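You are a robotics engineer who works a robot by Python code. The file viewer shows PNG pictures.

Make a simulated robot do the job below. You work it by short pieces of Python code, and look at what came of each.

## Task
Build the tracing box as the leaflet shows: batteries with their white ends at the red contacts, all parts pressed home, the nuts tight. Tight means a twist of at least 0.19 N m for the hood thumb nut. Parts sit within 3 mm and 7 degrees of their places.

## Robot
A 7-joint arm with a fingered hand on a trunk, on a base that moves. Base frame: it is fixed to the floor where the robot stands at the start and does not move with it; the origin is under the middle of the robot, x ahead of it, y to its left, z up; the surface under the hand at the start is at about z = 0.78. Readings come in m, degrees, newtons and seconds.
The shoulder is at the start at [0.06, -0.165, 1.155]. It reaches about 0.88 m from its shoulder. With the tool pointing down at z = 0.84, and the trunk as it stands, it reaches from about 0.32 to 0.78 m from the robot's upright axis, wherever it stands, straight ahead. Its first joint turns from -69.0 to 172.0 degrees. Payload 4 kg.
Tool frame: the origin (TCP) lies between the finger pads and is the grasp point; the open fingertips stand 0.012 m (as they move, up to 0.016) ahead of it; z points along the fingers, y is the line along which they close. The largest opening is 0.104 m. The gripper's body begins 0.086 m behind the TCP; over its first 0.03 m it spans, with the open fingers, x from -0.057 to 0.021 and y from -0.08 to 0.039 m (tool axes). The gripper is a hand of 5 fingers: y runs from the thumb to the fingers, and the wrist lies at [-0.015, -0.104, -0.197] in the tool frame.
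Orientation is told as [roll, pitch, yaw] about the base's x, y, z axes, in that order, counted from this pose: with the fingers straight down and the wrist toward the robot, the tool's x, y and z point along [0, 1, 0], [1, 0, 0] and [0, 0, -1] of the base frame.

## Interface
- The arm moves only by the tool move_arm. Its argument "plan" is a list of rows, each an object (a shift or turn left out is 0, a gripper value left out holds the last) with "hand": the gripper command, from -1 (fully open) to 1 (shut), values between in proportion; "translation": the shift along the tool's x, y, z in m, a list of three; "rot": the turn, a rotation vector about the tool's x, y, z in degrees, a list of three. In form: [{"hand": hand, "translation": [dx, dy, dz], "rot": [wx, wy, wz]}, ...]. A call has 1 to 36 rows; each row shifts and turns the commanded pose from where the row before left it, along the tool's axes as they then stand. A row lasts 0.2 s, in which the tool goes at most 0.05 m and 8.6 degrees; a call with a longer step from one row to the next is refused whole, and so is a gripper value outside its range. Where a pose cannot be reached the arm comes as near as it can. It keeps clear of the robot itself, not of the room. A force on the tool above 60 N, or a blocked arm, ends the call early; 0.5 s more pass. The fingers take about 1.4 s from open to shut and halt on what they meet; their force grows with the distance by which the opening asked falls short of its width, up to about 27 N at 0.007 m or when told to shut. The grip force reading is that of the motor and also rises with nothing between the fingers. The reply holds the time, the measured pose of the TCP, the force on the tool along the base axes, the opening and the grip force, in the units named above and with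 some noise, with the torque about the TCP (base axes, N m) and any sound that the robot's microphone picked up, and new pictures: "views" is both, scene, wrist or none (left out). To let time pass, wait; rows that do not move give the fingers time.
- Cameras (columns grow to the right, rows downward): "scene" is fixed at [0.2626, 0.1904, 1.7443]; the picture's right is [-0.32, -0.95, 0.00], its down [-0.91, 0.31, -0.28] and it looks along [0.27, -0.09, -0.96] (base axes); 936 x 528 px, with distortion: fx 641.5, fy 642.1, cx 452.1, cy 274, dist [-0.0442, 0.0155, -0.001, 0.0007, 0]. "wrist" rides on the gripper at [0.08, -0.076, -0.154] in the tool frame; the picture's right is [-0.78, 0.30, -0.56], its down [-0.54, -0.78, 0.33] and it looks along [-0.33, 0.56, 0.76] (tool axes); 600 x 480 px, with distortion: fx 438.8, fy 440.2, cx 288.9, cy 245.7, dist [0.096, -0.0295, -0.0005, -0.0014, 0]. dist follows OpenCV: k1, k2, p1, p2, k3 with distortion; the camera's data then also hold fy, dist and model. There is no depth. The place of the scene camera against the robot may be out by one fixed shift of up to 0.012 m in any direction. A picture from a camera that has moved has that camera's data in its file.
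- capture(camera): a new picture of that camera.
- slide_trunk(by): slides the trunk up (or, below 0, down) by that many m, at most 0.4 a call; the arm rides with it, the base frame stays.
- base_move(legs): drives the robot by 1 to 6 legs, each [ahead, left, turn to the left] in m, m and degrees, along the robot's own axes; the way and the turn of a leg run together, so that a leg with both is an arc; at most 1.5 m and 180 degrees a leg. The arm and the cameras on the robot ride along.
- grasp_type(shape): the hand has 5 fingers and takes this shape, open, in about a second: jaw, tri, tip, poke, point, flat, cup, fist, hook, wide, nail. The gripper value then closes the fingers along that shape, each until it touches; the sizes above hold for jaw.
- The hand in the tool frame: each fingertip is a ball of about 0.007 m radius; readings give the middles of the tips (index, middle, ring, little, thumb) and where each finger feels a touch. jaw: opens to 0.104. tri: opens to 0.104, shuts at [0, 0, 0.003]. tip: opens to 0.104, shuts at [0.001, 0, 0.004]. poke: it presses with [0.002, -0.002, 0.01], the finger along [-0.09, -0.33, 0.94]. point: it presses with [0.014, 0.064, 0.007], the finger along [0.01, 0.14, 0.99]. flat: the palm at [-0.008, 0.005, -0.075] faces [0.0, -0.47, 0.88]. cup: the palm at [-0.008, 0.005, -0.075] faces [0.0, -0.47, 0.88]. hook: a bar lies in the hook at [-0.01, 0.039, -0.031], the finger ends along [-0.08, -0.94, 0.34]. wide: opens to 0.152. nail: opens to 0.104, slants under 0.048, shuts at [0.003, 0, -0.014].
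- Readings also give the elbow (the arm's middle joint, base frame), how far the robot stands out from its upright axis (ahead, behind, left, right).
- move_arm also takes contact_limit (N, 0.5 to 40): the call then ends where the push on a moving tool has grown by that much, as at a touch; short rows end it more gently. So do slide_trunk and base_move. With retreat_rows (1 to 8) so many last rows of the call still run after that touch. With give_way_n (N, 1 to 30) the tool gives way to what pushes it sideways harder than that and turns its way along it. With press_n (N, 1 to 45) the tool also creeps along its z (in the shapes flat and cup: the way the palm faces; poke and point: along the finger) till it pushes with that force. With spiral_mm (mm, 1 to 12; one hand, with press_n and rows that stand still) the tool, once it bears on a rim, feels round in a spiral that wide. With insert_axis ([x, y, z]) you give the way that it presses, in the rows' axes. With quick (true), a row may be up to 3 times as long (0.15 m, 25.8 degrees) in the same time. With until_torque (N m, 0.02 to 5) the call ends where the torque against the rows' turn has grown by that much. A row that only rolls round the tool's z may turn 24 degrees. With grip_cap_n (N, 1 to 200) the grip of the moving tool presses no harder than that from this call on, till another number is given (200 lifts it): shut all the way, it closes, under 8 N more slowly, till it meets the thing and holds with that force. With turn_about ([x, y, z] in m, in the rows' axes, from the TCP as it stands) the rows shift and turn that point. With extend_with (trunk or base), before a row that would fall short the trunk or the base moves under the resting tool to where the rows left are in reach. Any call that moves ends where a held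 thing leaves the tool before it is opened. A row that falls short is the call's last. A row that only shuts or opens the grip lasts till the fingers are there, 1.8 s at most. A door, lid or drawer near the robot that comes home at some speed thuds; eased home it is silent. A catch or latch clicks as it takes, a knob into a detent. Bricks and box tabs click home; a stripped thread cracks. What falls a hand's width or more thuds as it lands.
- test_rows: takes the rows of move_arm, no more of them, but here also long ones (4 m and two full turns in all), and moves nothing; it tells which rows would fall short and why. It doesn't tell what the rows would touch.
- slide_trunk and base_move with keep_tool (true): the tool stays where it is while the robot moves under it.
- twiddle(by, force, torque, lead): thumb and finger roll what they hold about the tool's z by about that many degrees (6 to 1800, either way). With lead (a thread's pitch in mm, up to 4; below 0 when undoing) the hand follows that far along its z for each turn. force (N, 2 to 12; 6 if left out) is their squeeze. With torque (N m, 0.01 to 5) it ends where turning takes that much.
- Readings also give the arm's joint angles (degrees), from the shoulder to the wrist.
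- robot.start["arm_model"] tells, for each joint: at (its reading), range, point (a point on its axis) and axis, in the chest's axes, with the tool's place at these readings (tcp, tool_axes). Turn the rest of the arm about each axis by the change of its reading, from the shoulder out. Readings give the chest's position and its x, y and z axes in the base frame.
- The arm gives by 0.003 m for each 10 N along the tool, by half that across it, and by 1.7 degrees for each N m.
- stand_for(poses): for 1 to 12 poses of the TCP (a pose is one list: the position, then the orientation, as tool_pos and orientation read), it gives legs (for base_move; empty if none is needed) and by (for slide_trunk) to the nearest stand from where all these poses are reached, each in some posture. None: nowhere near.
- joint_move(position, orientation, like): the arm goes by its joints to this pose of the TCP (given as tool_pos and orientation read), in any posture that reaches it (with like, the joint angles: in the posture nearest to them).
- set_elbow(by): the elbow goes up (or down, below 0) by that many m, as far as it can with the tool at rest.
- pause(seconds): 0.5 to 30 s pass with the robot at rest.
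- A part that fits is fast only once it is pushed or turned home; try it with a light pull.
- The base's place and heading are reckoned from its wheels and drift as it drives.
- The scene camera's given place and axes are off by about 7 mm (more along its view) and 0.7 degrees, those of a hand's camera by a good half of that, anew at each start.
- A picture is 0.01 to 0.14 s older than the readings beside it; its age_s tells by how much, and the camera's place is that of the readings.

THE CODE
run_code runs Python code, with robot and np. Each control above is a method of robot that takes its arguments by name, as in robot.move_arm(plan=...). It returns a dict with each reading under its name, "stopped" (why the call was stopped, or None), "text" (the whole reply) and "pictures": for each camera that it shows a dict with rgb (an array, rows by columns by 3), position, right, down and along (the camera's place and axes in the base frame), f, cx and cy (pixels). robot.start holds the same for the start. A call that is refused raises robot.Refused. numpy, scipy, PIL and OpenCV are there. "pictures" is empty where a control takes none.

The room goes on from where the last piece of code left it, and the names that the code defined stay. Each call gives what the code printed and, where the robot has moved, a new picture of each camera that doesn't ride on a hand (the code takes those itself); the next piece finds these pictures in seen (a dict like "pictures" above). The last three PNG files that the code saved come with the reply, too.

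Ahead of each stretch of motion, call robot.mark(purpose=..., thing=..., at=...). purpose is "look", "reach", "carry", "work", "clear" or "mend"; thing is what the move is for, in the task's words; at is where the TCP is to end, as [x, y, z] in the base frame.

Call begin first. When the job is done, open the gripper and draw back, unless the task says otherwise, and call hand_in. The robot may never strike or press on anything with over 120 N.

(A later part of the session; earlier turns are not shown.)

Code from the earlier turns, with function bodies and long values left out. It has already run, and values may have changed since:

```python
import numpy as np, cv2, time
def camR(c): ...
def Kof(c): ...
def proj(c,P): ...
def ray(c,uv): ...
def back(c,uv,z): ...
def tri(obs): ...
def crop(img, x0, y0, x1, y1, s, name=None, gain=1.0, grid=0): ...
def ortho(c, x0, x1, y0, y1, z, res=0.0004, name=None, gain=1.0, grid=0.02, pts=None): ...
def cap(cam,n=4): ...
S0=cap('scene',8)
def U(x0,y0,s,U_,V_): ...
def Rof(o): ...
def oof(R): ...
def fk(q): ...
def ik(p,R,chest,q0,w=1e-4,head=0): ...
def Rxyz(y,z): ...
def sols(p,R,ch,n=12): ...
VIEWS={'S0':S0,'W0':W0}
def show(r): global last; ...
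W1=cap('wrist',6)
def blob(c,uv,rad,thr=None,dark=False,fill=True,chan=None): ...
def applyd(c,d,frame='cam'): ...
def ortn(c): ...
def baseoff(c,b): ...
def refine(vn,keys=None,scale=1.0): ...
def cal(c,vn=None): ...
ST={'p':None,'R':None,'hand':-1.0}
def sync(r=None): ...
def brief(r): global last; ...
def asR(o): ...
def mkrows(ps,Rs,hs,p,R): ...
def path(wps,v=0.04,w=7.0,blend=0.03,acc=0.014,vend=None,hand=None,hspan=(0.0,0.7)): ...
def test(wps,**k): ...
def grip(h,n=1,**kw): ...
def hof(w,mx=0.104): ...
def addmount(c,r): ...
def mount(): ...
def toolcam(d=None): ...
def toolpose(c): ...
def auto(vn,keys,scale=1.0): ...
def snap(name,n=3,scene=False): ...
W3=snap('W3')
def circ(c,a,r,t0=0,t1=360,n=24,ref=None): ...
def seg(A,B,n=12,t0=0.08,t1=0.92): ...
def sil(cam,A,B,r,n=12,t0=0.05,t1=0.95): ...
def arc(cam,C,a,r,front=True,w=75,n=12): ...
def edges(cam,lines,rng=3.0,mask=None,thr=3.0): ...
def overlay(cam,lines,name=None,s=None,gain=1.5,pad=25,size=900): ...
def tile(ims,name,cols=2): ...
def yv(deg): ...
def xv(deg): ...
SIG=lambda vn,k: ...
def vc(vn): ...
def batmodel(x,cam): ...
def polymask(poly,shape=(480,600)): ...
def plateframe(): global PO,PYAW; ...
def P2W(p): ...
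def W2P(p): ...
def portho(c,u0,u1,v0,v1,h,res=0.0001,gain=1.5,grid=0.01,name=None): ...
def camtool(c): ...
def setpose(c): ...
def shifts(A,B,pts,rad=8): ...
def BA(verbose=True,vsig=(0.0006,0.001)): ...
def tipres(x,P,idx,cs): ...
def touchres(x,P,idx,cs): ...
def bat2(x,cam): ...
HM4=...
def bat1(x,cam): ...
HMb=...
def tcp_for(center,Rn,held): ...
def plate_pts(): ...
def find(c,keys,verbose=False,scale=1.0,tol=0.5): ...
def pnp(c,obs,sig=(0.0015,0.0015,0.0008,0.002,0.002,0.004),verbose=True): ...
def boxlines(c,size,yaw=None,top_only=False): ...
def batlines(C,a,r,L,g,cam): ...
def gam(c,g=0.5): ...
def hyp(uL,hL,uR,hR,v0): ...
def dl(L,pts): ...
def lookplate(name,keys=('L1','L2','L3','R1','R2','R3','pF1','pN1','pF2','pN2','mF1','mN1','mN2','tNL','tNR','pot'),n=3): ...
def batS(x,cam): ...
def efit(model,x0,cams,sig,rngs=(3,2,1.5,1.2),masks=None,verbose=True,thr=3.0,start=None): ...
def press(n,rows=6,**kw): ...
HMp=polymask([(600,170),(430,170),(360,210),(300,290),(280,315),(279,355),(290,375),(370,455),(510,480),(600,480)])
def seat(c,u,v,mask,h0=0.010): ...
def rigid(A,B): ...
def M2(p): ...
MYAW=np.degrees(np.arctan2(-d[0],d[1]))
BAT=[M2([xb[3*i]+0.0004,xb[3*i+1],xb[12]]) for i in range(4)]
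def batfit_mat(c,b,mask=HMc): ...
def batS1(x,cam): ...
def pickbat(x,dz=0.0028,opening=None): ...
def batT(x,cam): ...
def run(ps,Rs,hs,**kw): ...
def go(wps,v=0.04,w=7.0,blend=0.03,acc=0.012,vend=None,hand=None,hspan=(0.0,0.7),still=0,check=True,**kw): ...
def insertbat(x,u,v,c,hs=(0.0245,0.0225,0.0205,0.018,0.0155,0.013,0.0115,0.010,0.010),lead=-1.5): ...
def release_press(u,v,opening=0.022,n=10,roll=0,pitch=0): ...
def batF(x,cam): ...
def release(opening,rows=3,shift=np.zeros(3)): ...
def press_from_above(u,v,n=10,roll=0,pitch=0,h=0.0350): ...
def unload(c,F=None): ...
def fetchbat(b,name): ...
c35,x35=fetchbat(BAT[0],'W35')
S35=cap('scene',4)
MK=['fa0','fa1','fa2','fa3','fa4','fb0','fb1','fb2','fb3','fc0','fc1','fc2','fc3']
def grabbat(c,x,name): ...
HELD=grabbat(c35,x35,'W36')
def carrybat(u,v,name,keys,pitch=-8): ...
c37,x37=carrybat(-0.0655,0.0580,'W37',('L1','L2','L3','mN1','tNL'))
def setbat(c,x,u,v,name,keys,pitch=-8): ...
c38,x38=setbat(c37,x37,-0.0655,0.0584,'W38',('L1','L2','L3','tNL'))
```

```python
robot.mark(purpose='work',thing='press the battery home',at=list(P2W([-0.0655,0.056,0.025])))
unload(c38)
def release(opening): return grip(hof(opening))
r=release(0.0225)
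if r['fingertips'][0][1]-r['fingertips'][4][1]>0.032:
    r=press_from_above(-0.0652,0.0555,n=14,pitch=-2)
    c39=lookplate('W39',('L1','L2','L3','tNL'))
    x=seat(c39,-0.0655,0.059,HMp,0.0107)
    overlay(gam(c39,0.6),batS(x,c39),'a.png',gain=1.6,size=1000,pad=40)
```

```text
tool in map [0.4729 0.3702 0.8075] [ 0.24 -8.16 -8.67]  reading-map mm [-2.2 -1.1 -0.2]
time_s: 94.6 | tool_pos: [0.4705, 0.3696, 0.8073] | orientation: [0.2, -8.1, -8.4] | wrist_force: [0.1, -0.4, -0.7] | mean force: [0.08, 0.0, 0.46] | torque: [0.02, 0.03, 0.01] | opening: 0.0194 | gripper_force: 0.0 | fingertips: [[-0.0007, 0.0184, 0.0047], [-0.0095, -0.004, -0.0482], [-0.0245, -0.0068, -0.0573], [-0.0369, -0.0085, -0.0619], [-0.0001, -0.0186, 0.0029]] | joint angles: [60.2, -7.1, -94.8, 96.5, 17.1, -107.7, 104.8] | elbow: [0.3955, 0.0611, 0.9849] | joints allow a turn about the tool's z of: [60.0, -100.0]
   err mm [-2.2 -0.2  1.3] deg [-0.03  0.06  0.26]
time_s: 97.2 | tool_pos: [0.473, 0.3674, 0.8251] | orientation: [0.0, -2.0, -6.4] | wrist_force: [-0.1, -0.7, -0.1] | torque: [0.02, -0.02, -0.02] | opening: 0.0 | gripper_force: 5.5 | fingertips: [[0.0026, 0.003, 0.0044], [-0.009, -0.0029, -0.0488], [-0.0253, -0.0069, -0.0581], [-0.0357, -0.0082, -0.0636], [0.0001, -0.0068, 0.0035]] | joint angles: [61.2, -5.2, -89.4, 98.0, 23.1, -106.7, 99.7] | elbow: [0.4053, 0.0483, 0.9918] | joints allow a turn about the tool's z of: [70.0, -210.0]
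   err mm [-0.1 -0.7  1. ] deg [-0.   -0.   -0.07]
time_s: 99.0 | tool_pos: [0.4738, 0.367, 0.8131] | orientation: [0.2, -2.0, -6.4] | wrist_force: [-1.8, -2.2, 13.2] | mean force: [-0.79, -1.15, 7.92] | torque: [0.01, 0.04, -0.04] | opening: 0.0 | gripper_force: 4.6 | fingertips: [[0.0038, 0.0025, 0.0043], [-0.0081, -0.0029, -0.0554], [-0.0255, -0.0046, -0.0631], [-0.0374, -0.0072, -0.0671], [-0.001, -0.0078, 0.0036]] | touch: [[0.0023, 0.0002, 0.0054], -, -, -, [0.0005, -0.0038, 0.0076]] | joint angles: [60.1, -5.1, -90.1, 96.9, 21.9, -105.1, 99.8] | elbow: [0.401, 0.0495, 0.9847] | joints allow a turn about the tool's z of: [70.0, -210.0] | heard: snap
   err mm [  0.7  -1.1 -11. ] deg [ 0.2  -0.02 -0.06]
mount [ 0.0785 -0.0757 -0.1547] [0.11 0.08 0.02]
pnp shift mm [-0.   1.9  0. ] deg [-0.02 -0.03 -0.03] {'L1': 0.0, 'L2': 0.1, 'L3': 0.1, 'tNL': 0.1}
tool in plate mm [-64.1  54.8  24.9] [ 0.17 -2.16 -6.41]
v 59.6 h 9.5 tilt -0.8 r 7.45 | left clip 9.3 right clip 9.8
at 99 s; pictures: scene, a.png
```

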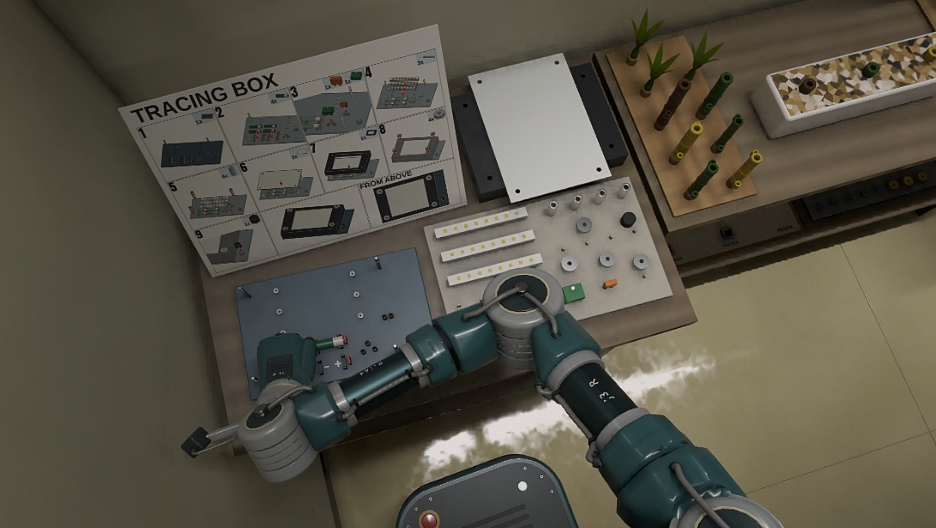

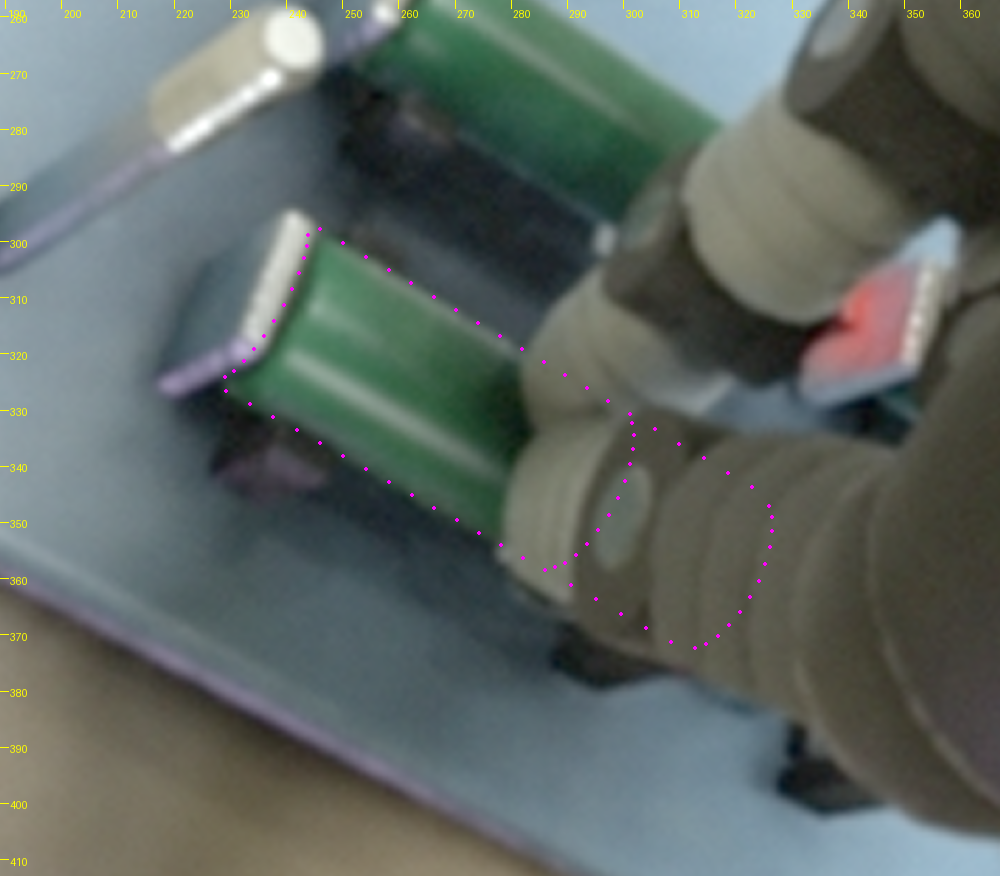

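```python
unload(c39)
c40,x40=fetchbat(BAT[1],'W40')
if np.linalg.norm(x40[:2]-BAT[1][:2])<0.003:
    HELD=grabbat(c40,x40,'W41')
```

```text
tool in map [0.4741 0.3673 0.8139] [ 0.17 -2.16 -6.41]  reading-map mm [-0.3 -0.3 -0.8]
time_s: 102.8 | tool_pos: [0.4719, 0.0178, 0.8263] | orientation: [-0.2, 0.0, -4.7] | wrist_force: [-0.3, -0.3, -0.5] | torque: [-0.02, 0.0, -0.02] | opening: 0.0237 | gripper_force: 0.0 | fingertips: [[-0.0002, 0.0186, 0.0043], [-0.009, -0.0048, -0.0467], [-0.0241, -0.0067, -0.0546], [-0.0368, -0.0083, -0.0618], [0.0, -0.0208, 0.003]] | joint angles: [63.8, 60.7, -90.9, 135.7, 26.5, -79.6, 87.5] | elbow: [0.2773, -0.291, 1.0723] | joints allow a turn about the tool's z of: [80.0, -250.0]
   err mm [-0.3  0.3  0.3] deg [-0.2   0.02  0.02]
mount [ 0.0802 -0.0759 -0.1546] [-0.06 -0.03 -0.03]
pnp shift mm [-0.3  0.3 -0.1] deg [ 0.   -0.03 -0.02] {'fa0': 0.1, 'fa1': 0.2, 'fa2': 0.0, 'fa3': 0.2, 'fa4': 0.1, 'fb0': 0.1, 'fb1': 0.1, 'fb2': 0.1, 'fb3': 0.0, 'fc0': 0.0, 'fc1': 0.2, 'fc2': 0.1, 'fc3': 0.1}
efit n [54] med px 0.25 [ 4.7170e-01  1.7800e-02  8.0050e-01 -5.6065e+00 -4.0000e-04]
tool in map [0.4715 0.0182 0.8266] [-0.21  0.05 -4.73]  reading-map mm [ 0.4 -0.4 -0.3]
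time_s: 103.8 | tool_pos: [0.4723, 0.0142, 0.8017] | orientation: [-0.2, 0.1, -4.7] | wrist_force: [0.1, 0.3, -0.3] | torque: [0.0, 0.02, 0.0] | opening: 0.0237 | gripper_force: 0.1 | fingertips: [[-0.0002, 0.0186, 0.0043], [-0.009, -0.0048, -0.0467], [-0.0241, -0.0067, -0.0546], [-0.0368, -0.0083, -0.0618], [0.0, -0.0208, 0.003]] | joint angles: [60.7, 60.4, -92.2, 133.2, 22.5, -76.9, 88.2] | elbow: [0.2708, -0.2895, 1.0611] | joints allow a turn about the tool's z of: [80.0, -250.0]
   err mm [ 1.2 -2.6 -1.6] deg [-0.19  0.12  0.32]
mount [ 0.0805 -0.0765 -0.154 ] [-0.03  0.04  0.08]
pnp shift mm [0.7 0.2 0.7] deg [ 0.   -0.04  0.01] {'fa0': 0.1, 'fa1': 0.1, 'fa2': 0.1, 'fa3': 0.1, 'fa4': 0.1, 'fb0': 0.1, 'fb1': 0.1, 'fb2': 0.2, 'fb3': 0.1, 'fc0': 0.0, 'fc1': 0.2, 'fc2': 0.1, 'fc3': 0.1}
efit n [55] med px 0.38 [ 4.7230e-01  1.7800e-02  8.0050e-01 -3.5262e+00  1.2000e-03]
off [ 2.  -0.8 -0.9]
tool in map [0.4724 0.0148 0.8024] [-0.19  0.04 -4.78]  reading-map mm [-0.1 -0.6 -0.7]
time_s: 105.0 | tool_pos: [0.4725, 0.0141, 0.8018] | orientation: [-0.2, 0.0, -4.7] | wrist_force: [0.3, -0.2, 0.2] | mean force: [0.11, -0.1, 0.12] | torque: [0.01, 0.0, 0.04] | opening: 0.0087 | gripper_force: 5.5 | fingertips: [[0.0012, 0.011, 0.0046], [-0.0082, -0.0042, -0.05], [-0.0247, -0.0068, -0.0575], [-0.0354, -0.0079, -0.064], [0.0, -0.0134, 0.003]] | touch: [[0.0006, 0.0073, 0.0033], -, -, -, [0.0007, -0.0073, 0.0021]] | joint angles: [60.7, 60.4, -92.2, 133.2, 22.5, -76.9, 88.2] | elbow: [0.2701, -0.2875, 1.0638] | joints allow a turn about the tool's z of: [80.0, -250.0]
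   err mm [ 0.1 -0.7 -0.6] deg [-0.01 -0.04  0.08]
mount [ 0.0805 -0.0763 -0.1542] [-0.09  0.03  0.04]
pnp shift mm [ 0.6  0.5 -0. ] deg [ 0.   -0.01  0.04] {'fa0': 0.1, 'fa1': 0.2, 'fa2': 0.1, 'fa3': 0.2, 'fa4': 0.1, 'fb0': 0.2, 'fb1': 0.1, 'fb2': 0.1, 'fb3': 0.0, 'fc0': 0.0, 'fc1': 0.1, 'fc2': 0.1, 'fc3': 0.1}
efit n [50] med px 0.26 [ 0.472   0.0174  0.8005 -2.5951  0.0196]
held [ 0.0025 -0.0007  0.0013] 2.166102805285121
tool in map [0.4725 0.0148 0.8018] [-0.23  0.03 -4.76]  reading-map mm [-0.  -0.7 -0. ]
at 105 s; pictures: scene, a.png
```

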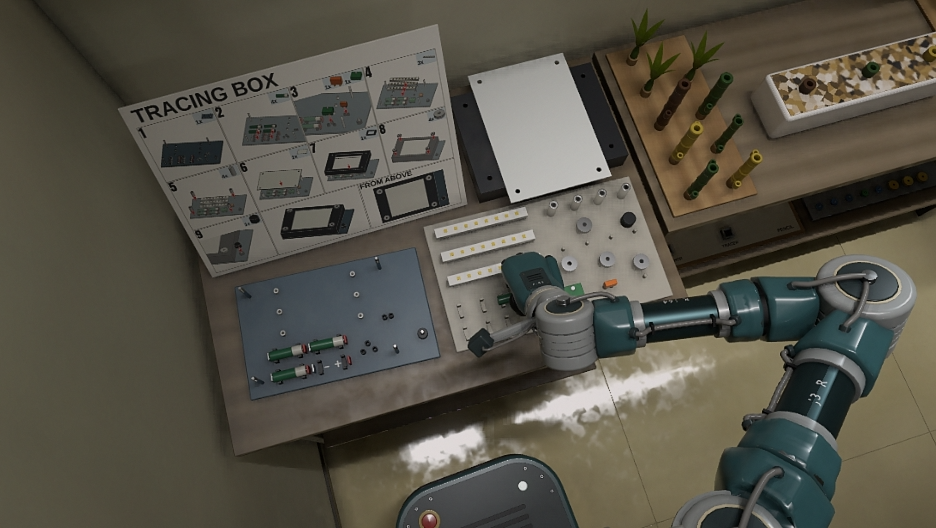

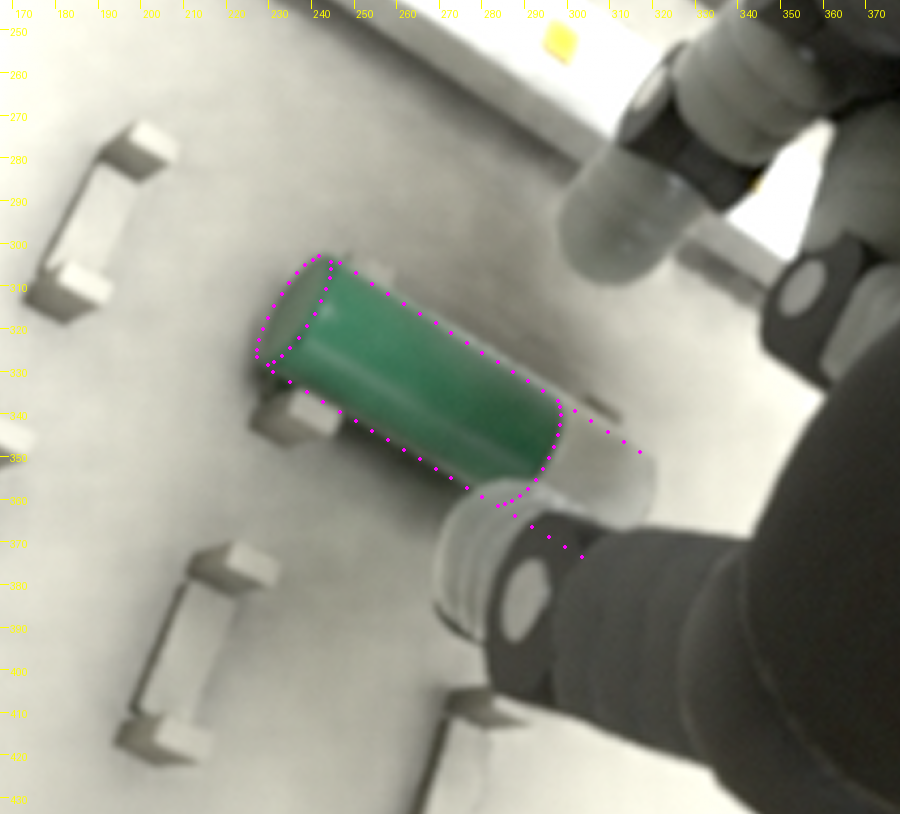

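```python
robot.mark(purpose='carry',thing='battery into the near right holder',at=list(P2W([-0.0655,-0.004,0.016])))
c42,x42=carrybat(-0.0655,-0.004,'W42',('L1','L2','L3','tNL'))
```

```text
time_s: 108.0 | tool_pos: [0.467, 0.3082, 0.8225] | orientation: [0.2, -8.1, -6.4] | wrist_force: [-0.8, -0.1, -0.2] | torque: [-0.02, -0.02, 0.01] | opening: 0.0087 | gripper_force: 5.8 | fingertips: [[0.0016, 0.0102, 0.0041], [-0.0094, -0.0031, -0.058], [-0.0254, -0.005, -0.0649], [-0.0371, -0.0061, -0.0699], [0.0011, -0.0126, 0.0028]] | touch: [[0.0017, 0.0073, 0.0031], -, -, -, [0.0005, -0.0075, 0.0018]] | joint angles: [64.5, 3.3, -96.6, 110.6, 20.5, -108.5, 107.1] | elbow: [0.4141, -0.0026, 1.0014] | joints allow a turn about the tool's z of: [60.0, -100.0]
   err mm [0.5 1.8 1.5] deg [ 0.19 -0.12 -0.04]
mount [ 0.0802 -0.0772 -0.1542] [-0.04 -0.02  0.11]
pnp shift mm [ 0.5 -0.2  0.2] deg [-0.01 -0.05  0.15] {'L1': 0.1, 'L2': 0.1, 'L3': 0.2, 'tNL': 0.1}
tool in plate mm [-65.5  -4.7  33.5] [ 0.28 -8.15 -6.35]
efit n [55] med px 0.34 [ 3.7000e-03 -6.0000e-04  1.2000e-03  4.1580e-01  1.8699e+00]
battery in plate [-65.9  -1.   32.3]
at 108 s; pictures: scene, a.png
```

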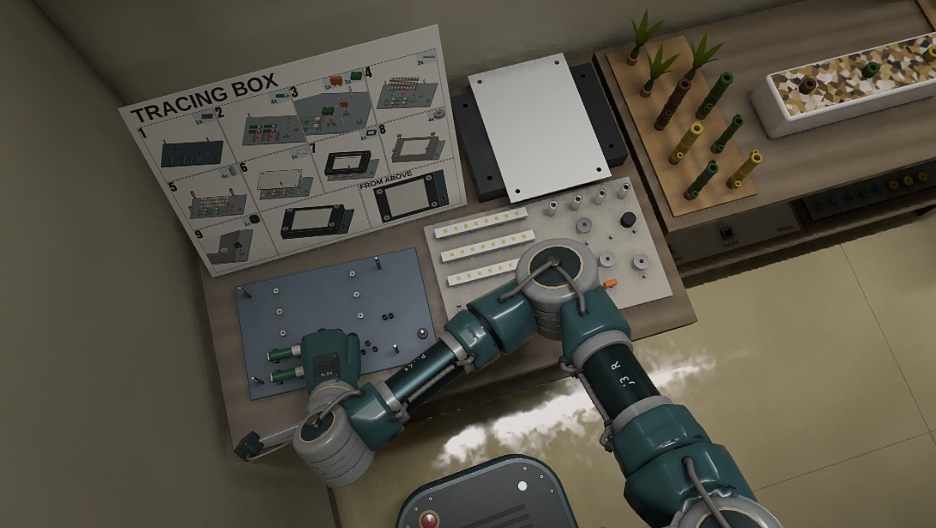

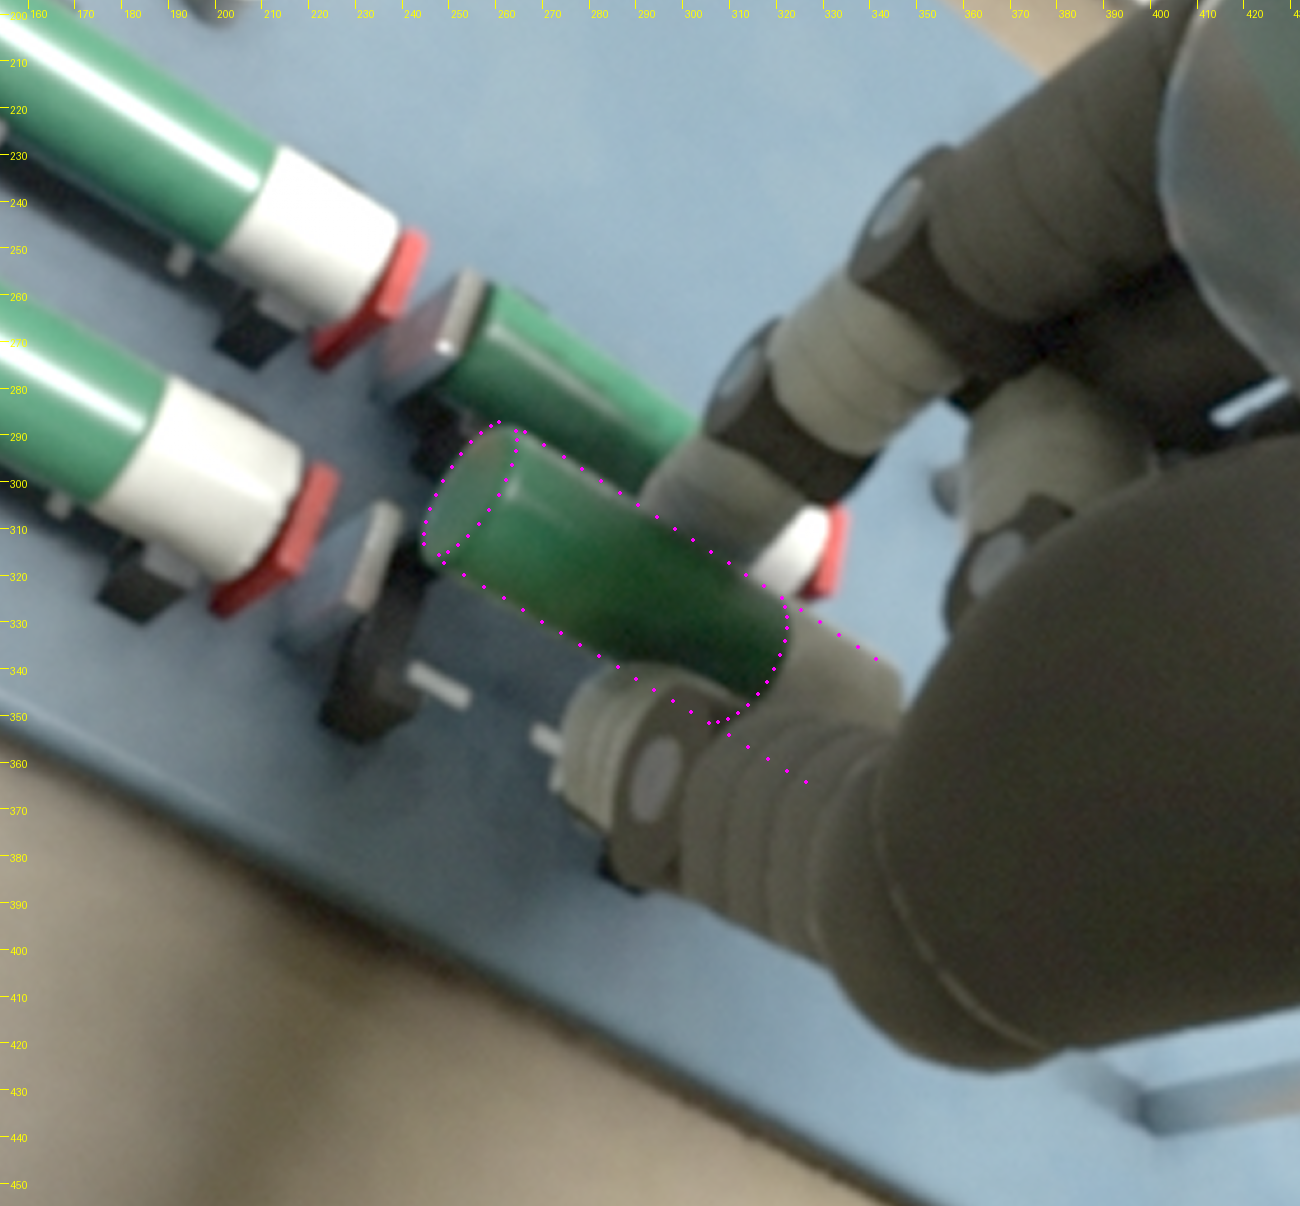

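```python
for nm,u,v in(('far left',-0.0335,0.059),('near left',-0.0655,0.059),('far right',-0.0335,-0.003)):
    print(nm,end=' '); seat(c42,u,v,HMb|polymask([(240,285),(345,330),(345,370),(240,330)]),0.010)
c43,x43=setbat(c42,x42,-0.0655,-0.0038,'W43',('L1','L2','L3','tNL'))
```

```text
far left v 58.0 h 9.5 tilt -1.1 r 7.31 | left clip 9.2 right clip 9.9
near left v 57.9 h 9.2 tilt -2.0 r 7.35 | left clip 8.6 right clip 9.8
far right v -3.2 h 10.8 tilt -3.1 r 6.86 | left clip 9.8 right clip 11.8
tool in map [0.4662 0.3083 0.8226] [ 0.28 -8.15 -6.35]  reading-map mm [ 0.8 -0.1 -0.1]
time_s: 109.4 | tool_pos: [0.4653, 0.3034, 0.8145] | orientation: [-0.4, -7.9, -7.5] | wrist_force: [0.3, -0.1, -1.8] | torque: [0.0, 0.0, -0.01] | opening: 0.0087 | gripper_force: 5.0 | fingertips: [[0.0016, 0.0102, 0.0041], [-0.0094, -0.0031, -0.058], [-0.0254, -0.005, -0.0649], [-0.0371, -0.0061, -0.0699], [0.0011, -0.0126, 0.0028]] | touch: [[0.0005, 0.0074, 0.0032], -, -, -, [0.0008, -0.0075, 0.0016]] | joint angles: [63.7, 3.4, -97.0, 109.8, 20.2, -108.9, 107.6] | elbow: [0.4157, -0.0046, 0.9987] | joints allow a turn about the tool's z of: [60.0, -100.0]
   err mm [-0.9 -2.1 -0.9] deg [-0.01  0.1   0.02]
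mount [ 0.0807 -0.0771 -0.155 ] [ 0.01 -0.01  0.09]
pnp shift mm [ 1.9  0.1 -0.1] deg [ 0.   -0.01  0.11] {'L1': 0.2, 'L2': 0.1, 'L3': 0.3, 'tNL': 0.1}
tool in plate mm [-65.1  -8.6  26. ] [-0.33 -7.94 -7.45]
efit n [57] med px 0.39 [ 3.8000e-03 -6.0000e-04  1.2000e-03  4.0340e-01  1.9768e+00]
battery in plate [-65.4  -4.8  24.8]
tool in map [0.4661 0.3044 0.8151] [-0.33 -7.94 -7.45]  reading-map mm [-0.8 -1.  -0.6]
time_s: 110.9 | tool_pos: [0.4661, 0.306, 0.8058] | orientation: [-0.4, -8.0, -7.5] | wrist_force: [-1.5, -0.6, 2.5] | torque: [0.04, 0.03, 0.03] | opening: 0.0093 | gripper_force: 5.4 | fingertips: [[0.0016, 0.0102, 0.0041], [-0.0094, -0.0031, -0.058], [-0.0254, -0.005, -0.0649], [-0.0371, -0.0061, -0.0699], [0.0011, -0.0126, 0.0028]] | touch: [[0.0027, 0.0062, 0.0029], -, -, -, [0.001, -0.0072, 0.0018]] | joint angles: [63.5, 3.1, -98.4, 108.5, 19.8, -107.6, 108.5] | elbow: [0.4128, -0.0024, 0.9972] | joints allow a turn about the tool's z of: [60.0, -100.0]
   err mm [-0.1  0.6  2. ] deg [-0.08 -0.05 -0.06]
mount [ 0.0795 -0.0753 -0.1536] [-0.06 -0.13  0.11]
pnp shift mm [-0.1  0.4  0.3] deg [-0.03 -0.11  0.12] {'L1': 0.1, 'L2': 0.2, 'L3': 0.3, 'tNL': 0.2}
tool in plate mm [-65.   -6.9  16.4] [-0.26 -8.04 -7.46]
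efit n [37] med px 0.39 [-0.0655 -0.0027  0.0152 -0.0212  2.2786  0.0075  0.0491]
at 111 s; pictures: scene, a.png
```

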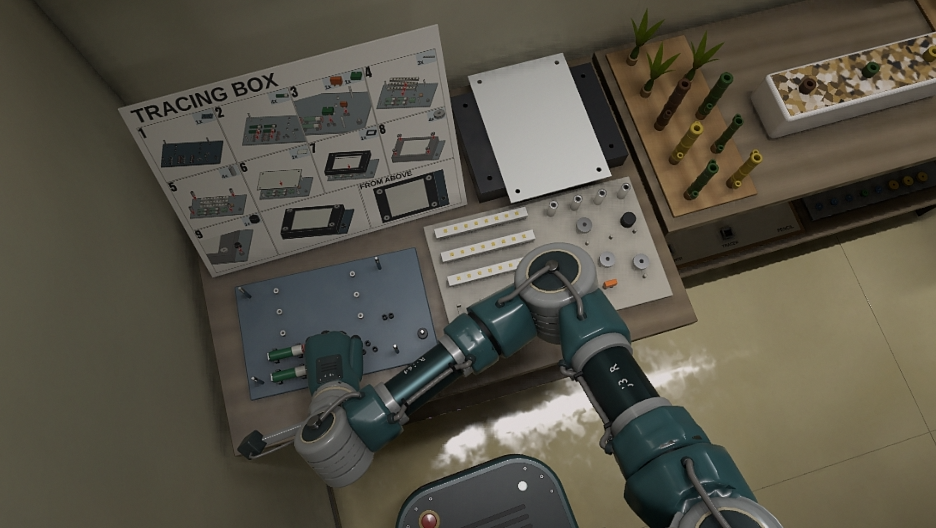

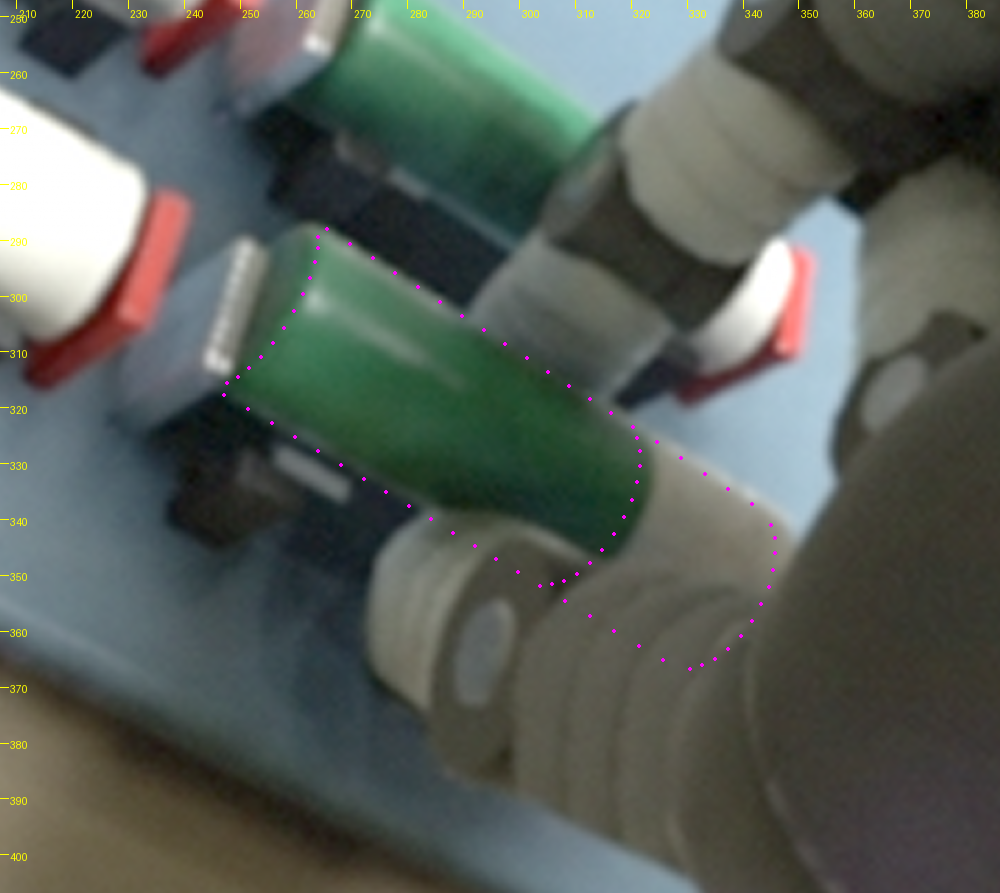

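```python
robot.mark(purpose='work',thing='press the battery home',at=list(P2W([-0.0655,-0.006,0.025])))
unload(c43)
r=release(0.0228)
if r['fingertips'][0][1]-r['fingertips'][4][1]>0.032:
    r=press_from_above(-0.0655,-0.0060,n=14,pitch=-2)
    c44=lookplate('W44',('L1','L2','L3','tNL'),n=5)
    x=seat(c44,-0.0655,-0.003,HMp,0.0100)
    x2=seat(c44,-0.0335,-0.003,HMp|HMb,0.0100)
    x3=seat(c44,-0.0335,0.059,HMp,0.0100)
    overlay(gam(c44,0.6),batS(x,c44)+batS(x2,c44)+batS(x3,c44),'a.png',gain=1.4,size=1500,pad=20)
```

```text
tool in map [0.4664 0.3061 0.8054] [-0.26 -8.04 -7.46]  reading-map mm [-0.3 -0.1  0.4]
time_s: 112.7 | tool_pos: [0.4653, 0.3059, 0.8041] | orientation: [-0.2, -7.9, -7.4] | wrist_force: [-2.4, 2.6, 0.6] | mean force: [-1.0, 0.38, 0.62] | torque: [0.03, 0.0, 0.03] | opening: 0.0234 | gripper_force: 0.0 | fingertips: [[0.0001, 0.0169, 0.0042], [-0.0089, -0.0038, -0.0485], [-0.0249, -0.0072, -0.0556], [-0.0358, -0.0086, -0.0634], [0.0002, -0.0206, 0.0031]] | touch: [[0.0032, 0.0241, 0.0057], -, -, -, [0.0034, -0.0226, 0.0118]] | joint angles: [63.4, 3.1, -98.5, 108.4, 19.8, -107.4, 108.5] | elbow: [0.411, -0.0011, 0.9969] | joints allow a turn about the tool's z of: [60.0, -100.0]
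   err mm [-1.6 -0.4 -0.6] deg [0.08 0.13 0.06]
time_s: 115.7 | tool_pos: [0.4658, 0.305, 0.8226] | orientation: [0.1, -1.7, -6.5] | wrist_force: [0.3, 0.5, 1.1] | torque: [-0.04, -0.02, 0.0] | opening: 0.0 | gripper_force: 6.1 | fingertips: [[0.0027, 0.0049, 0.0045], [-0.0082, -0.0046, -0.0503], [-0.0242, -0.0069, -0.0578], [-0.0366, -0.008, -0.0644], [0.0008, -0.0057, 0.003]] | joint angles: [64.1, 4.9, -92.6, 109.9, 26.4, -106.5, 104.2] | elbow: [0.4161, -0.0086, 1.0011] | joints allow a turn about the tool's z of: [70.0, -260.0]
   err mm [-0.2 -2.  -1.5] deg [ 0.13  0.29 -0.17]
time_s: 117.4 | tool_pos: [0.4655, 0.3051, 0.8136] | orientation: [0.0, -1.7, -6.4] | wrist_force: [-2.8, 0.8, 11.9] | mean force: [-1.35, -0.25, 8.17] | torque: [0.0, 0.04, -0.08] | opening: 0.0 | gripper_force: 5.1 | fingertips: [[0.0027, 0.0049, 0.0045], [-0.0079, -0.0033, -0.0563], [-0.0253, -0.0041, -0.0634], [-0.0359, -0.0052, -0.0689], [-0.0014, -0.0058, 0.0028]] | touch: [-, -, -, -, [-0.0012, -0.0031, 0.0068]] | joint angles: [63.3, 4.8, -93.2, 108.6, 25.5, -105.4, 104.0] | elbow: [0.4151, -0.0079, 0.9968] | joints allow a turn about the tool's z of: [70.0, -90.0] | heard: snap
   err mm [ -0.5  -1.9 -10.5] deg [ 0.03  0.3  -0.07]
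mount [ 0.0805 -0.0758 -0.1547] [ 0.05  0.17 -0.  ]
pnp shift mm [ 0.6  1.2 -0.1] deg [ 0.01 -0.02  0.16] {'L1': 0.1, 'L2': 0.0, 'L3': 0.2, 'tNL': 0.1}
tool in plate mm [-64.8  -6.6  25.3] [-0.11 -1.85 -6.26]
v -2.1 h 10.5 tilt 0.5 r 7.56 | left clip 10.6 right clip 10.3
v -2.7 h 9.7 tilt 0.2 r 7.15 | left clip 9.8 right clip 9.6
v 57.9 h 9.5 tilt -1.5 r 7.31 | left clip 9.1 right clip 10.0
at 117 s; pictures: scene, a.png
```

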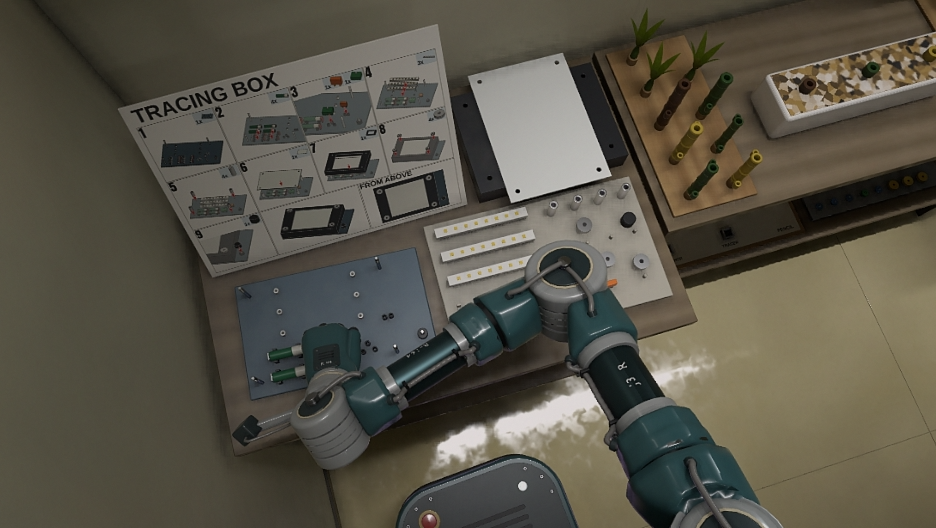

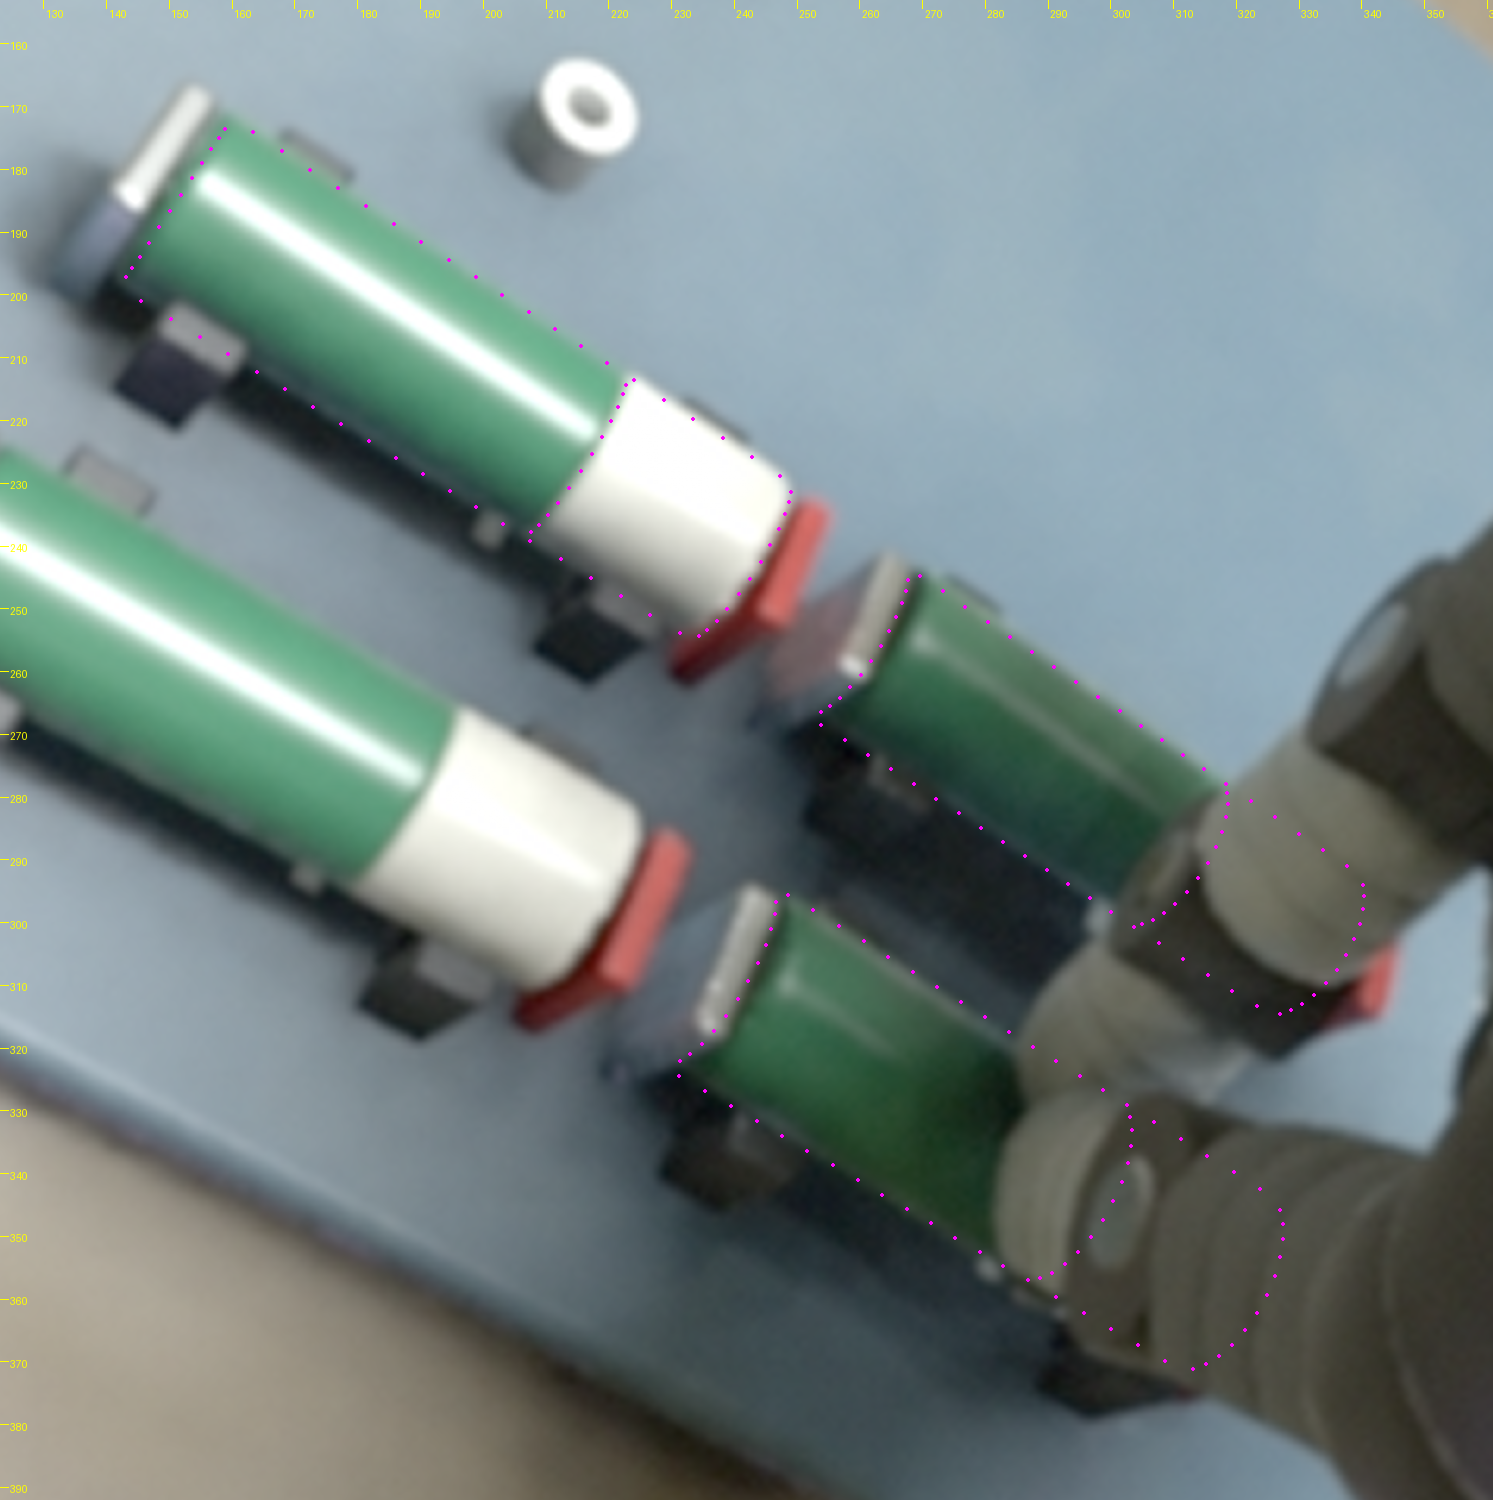

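```python
crop(W1['rgb'],430,30,580,150,10,'a.png',gain=1.3)
tile([crop(gam(W3,0.7)['rgb'],425,395,515,480,9,gain=1.3,grid=10),crop(S35['rgb'],555,270,625,315,12,gain=1.3,grid=10),crop(S0['rgb'],555,275,600,315,18,gain=1.3,grid=10),crop(VIEWS['W35']['rgb'],400,380,600,480,4,gain=1.3,grid=10)],'b.png')
cS=cal(S35)
for z in(0.80,0.805,0.81): print(z,back(cS,[(563.2,287.7),(580.2,282.6),(584.6,296.3),(567.5,301.3)],z).round(4).tolist(),back(cS,[(610.3,282.3)],z).round(4))
```

```text
0.8 [[0.4588, -0.0606, 0.8], [0.4576, -0.0884, 0.8], [0.4352, -0.0863, 0.8], [0.4367, -0.0586, 0.8]] [[ 0.4424 -0.1324  0.8   ]]
0.805 [[0.4578, -0.0593, 0.805], [0.4565, -0.0869, 0.805], [0.4343, -0.0848, 0.805], [0.4358, -0.0573, 0.805]] [[ 0.4415 -0.1307  0.805 ]]
0.81 [[0.4568, -0.0579, 0.81], [0.4555, -0.0855, 0.81], [0.4334, -0.0834, 0.81], [0.4348, -0.056, 0.81]] [[ 0.4405 -0.129   0.81  ]]
at 117 s; pictures: a.png, b.png
```

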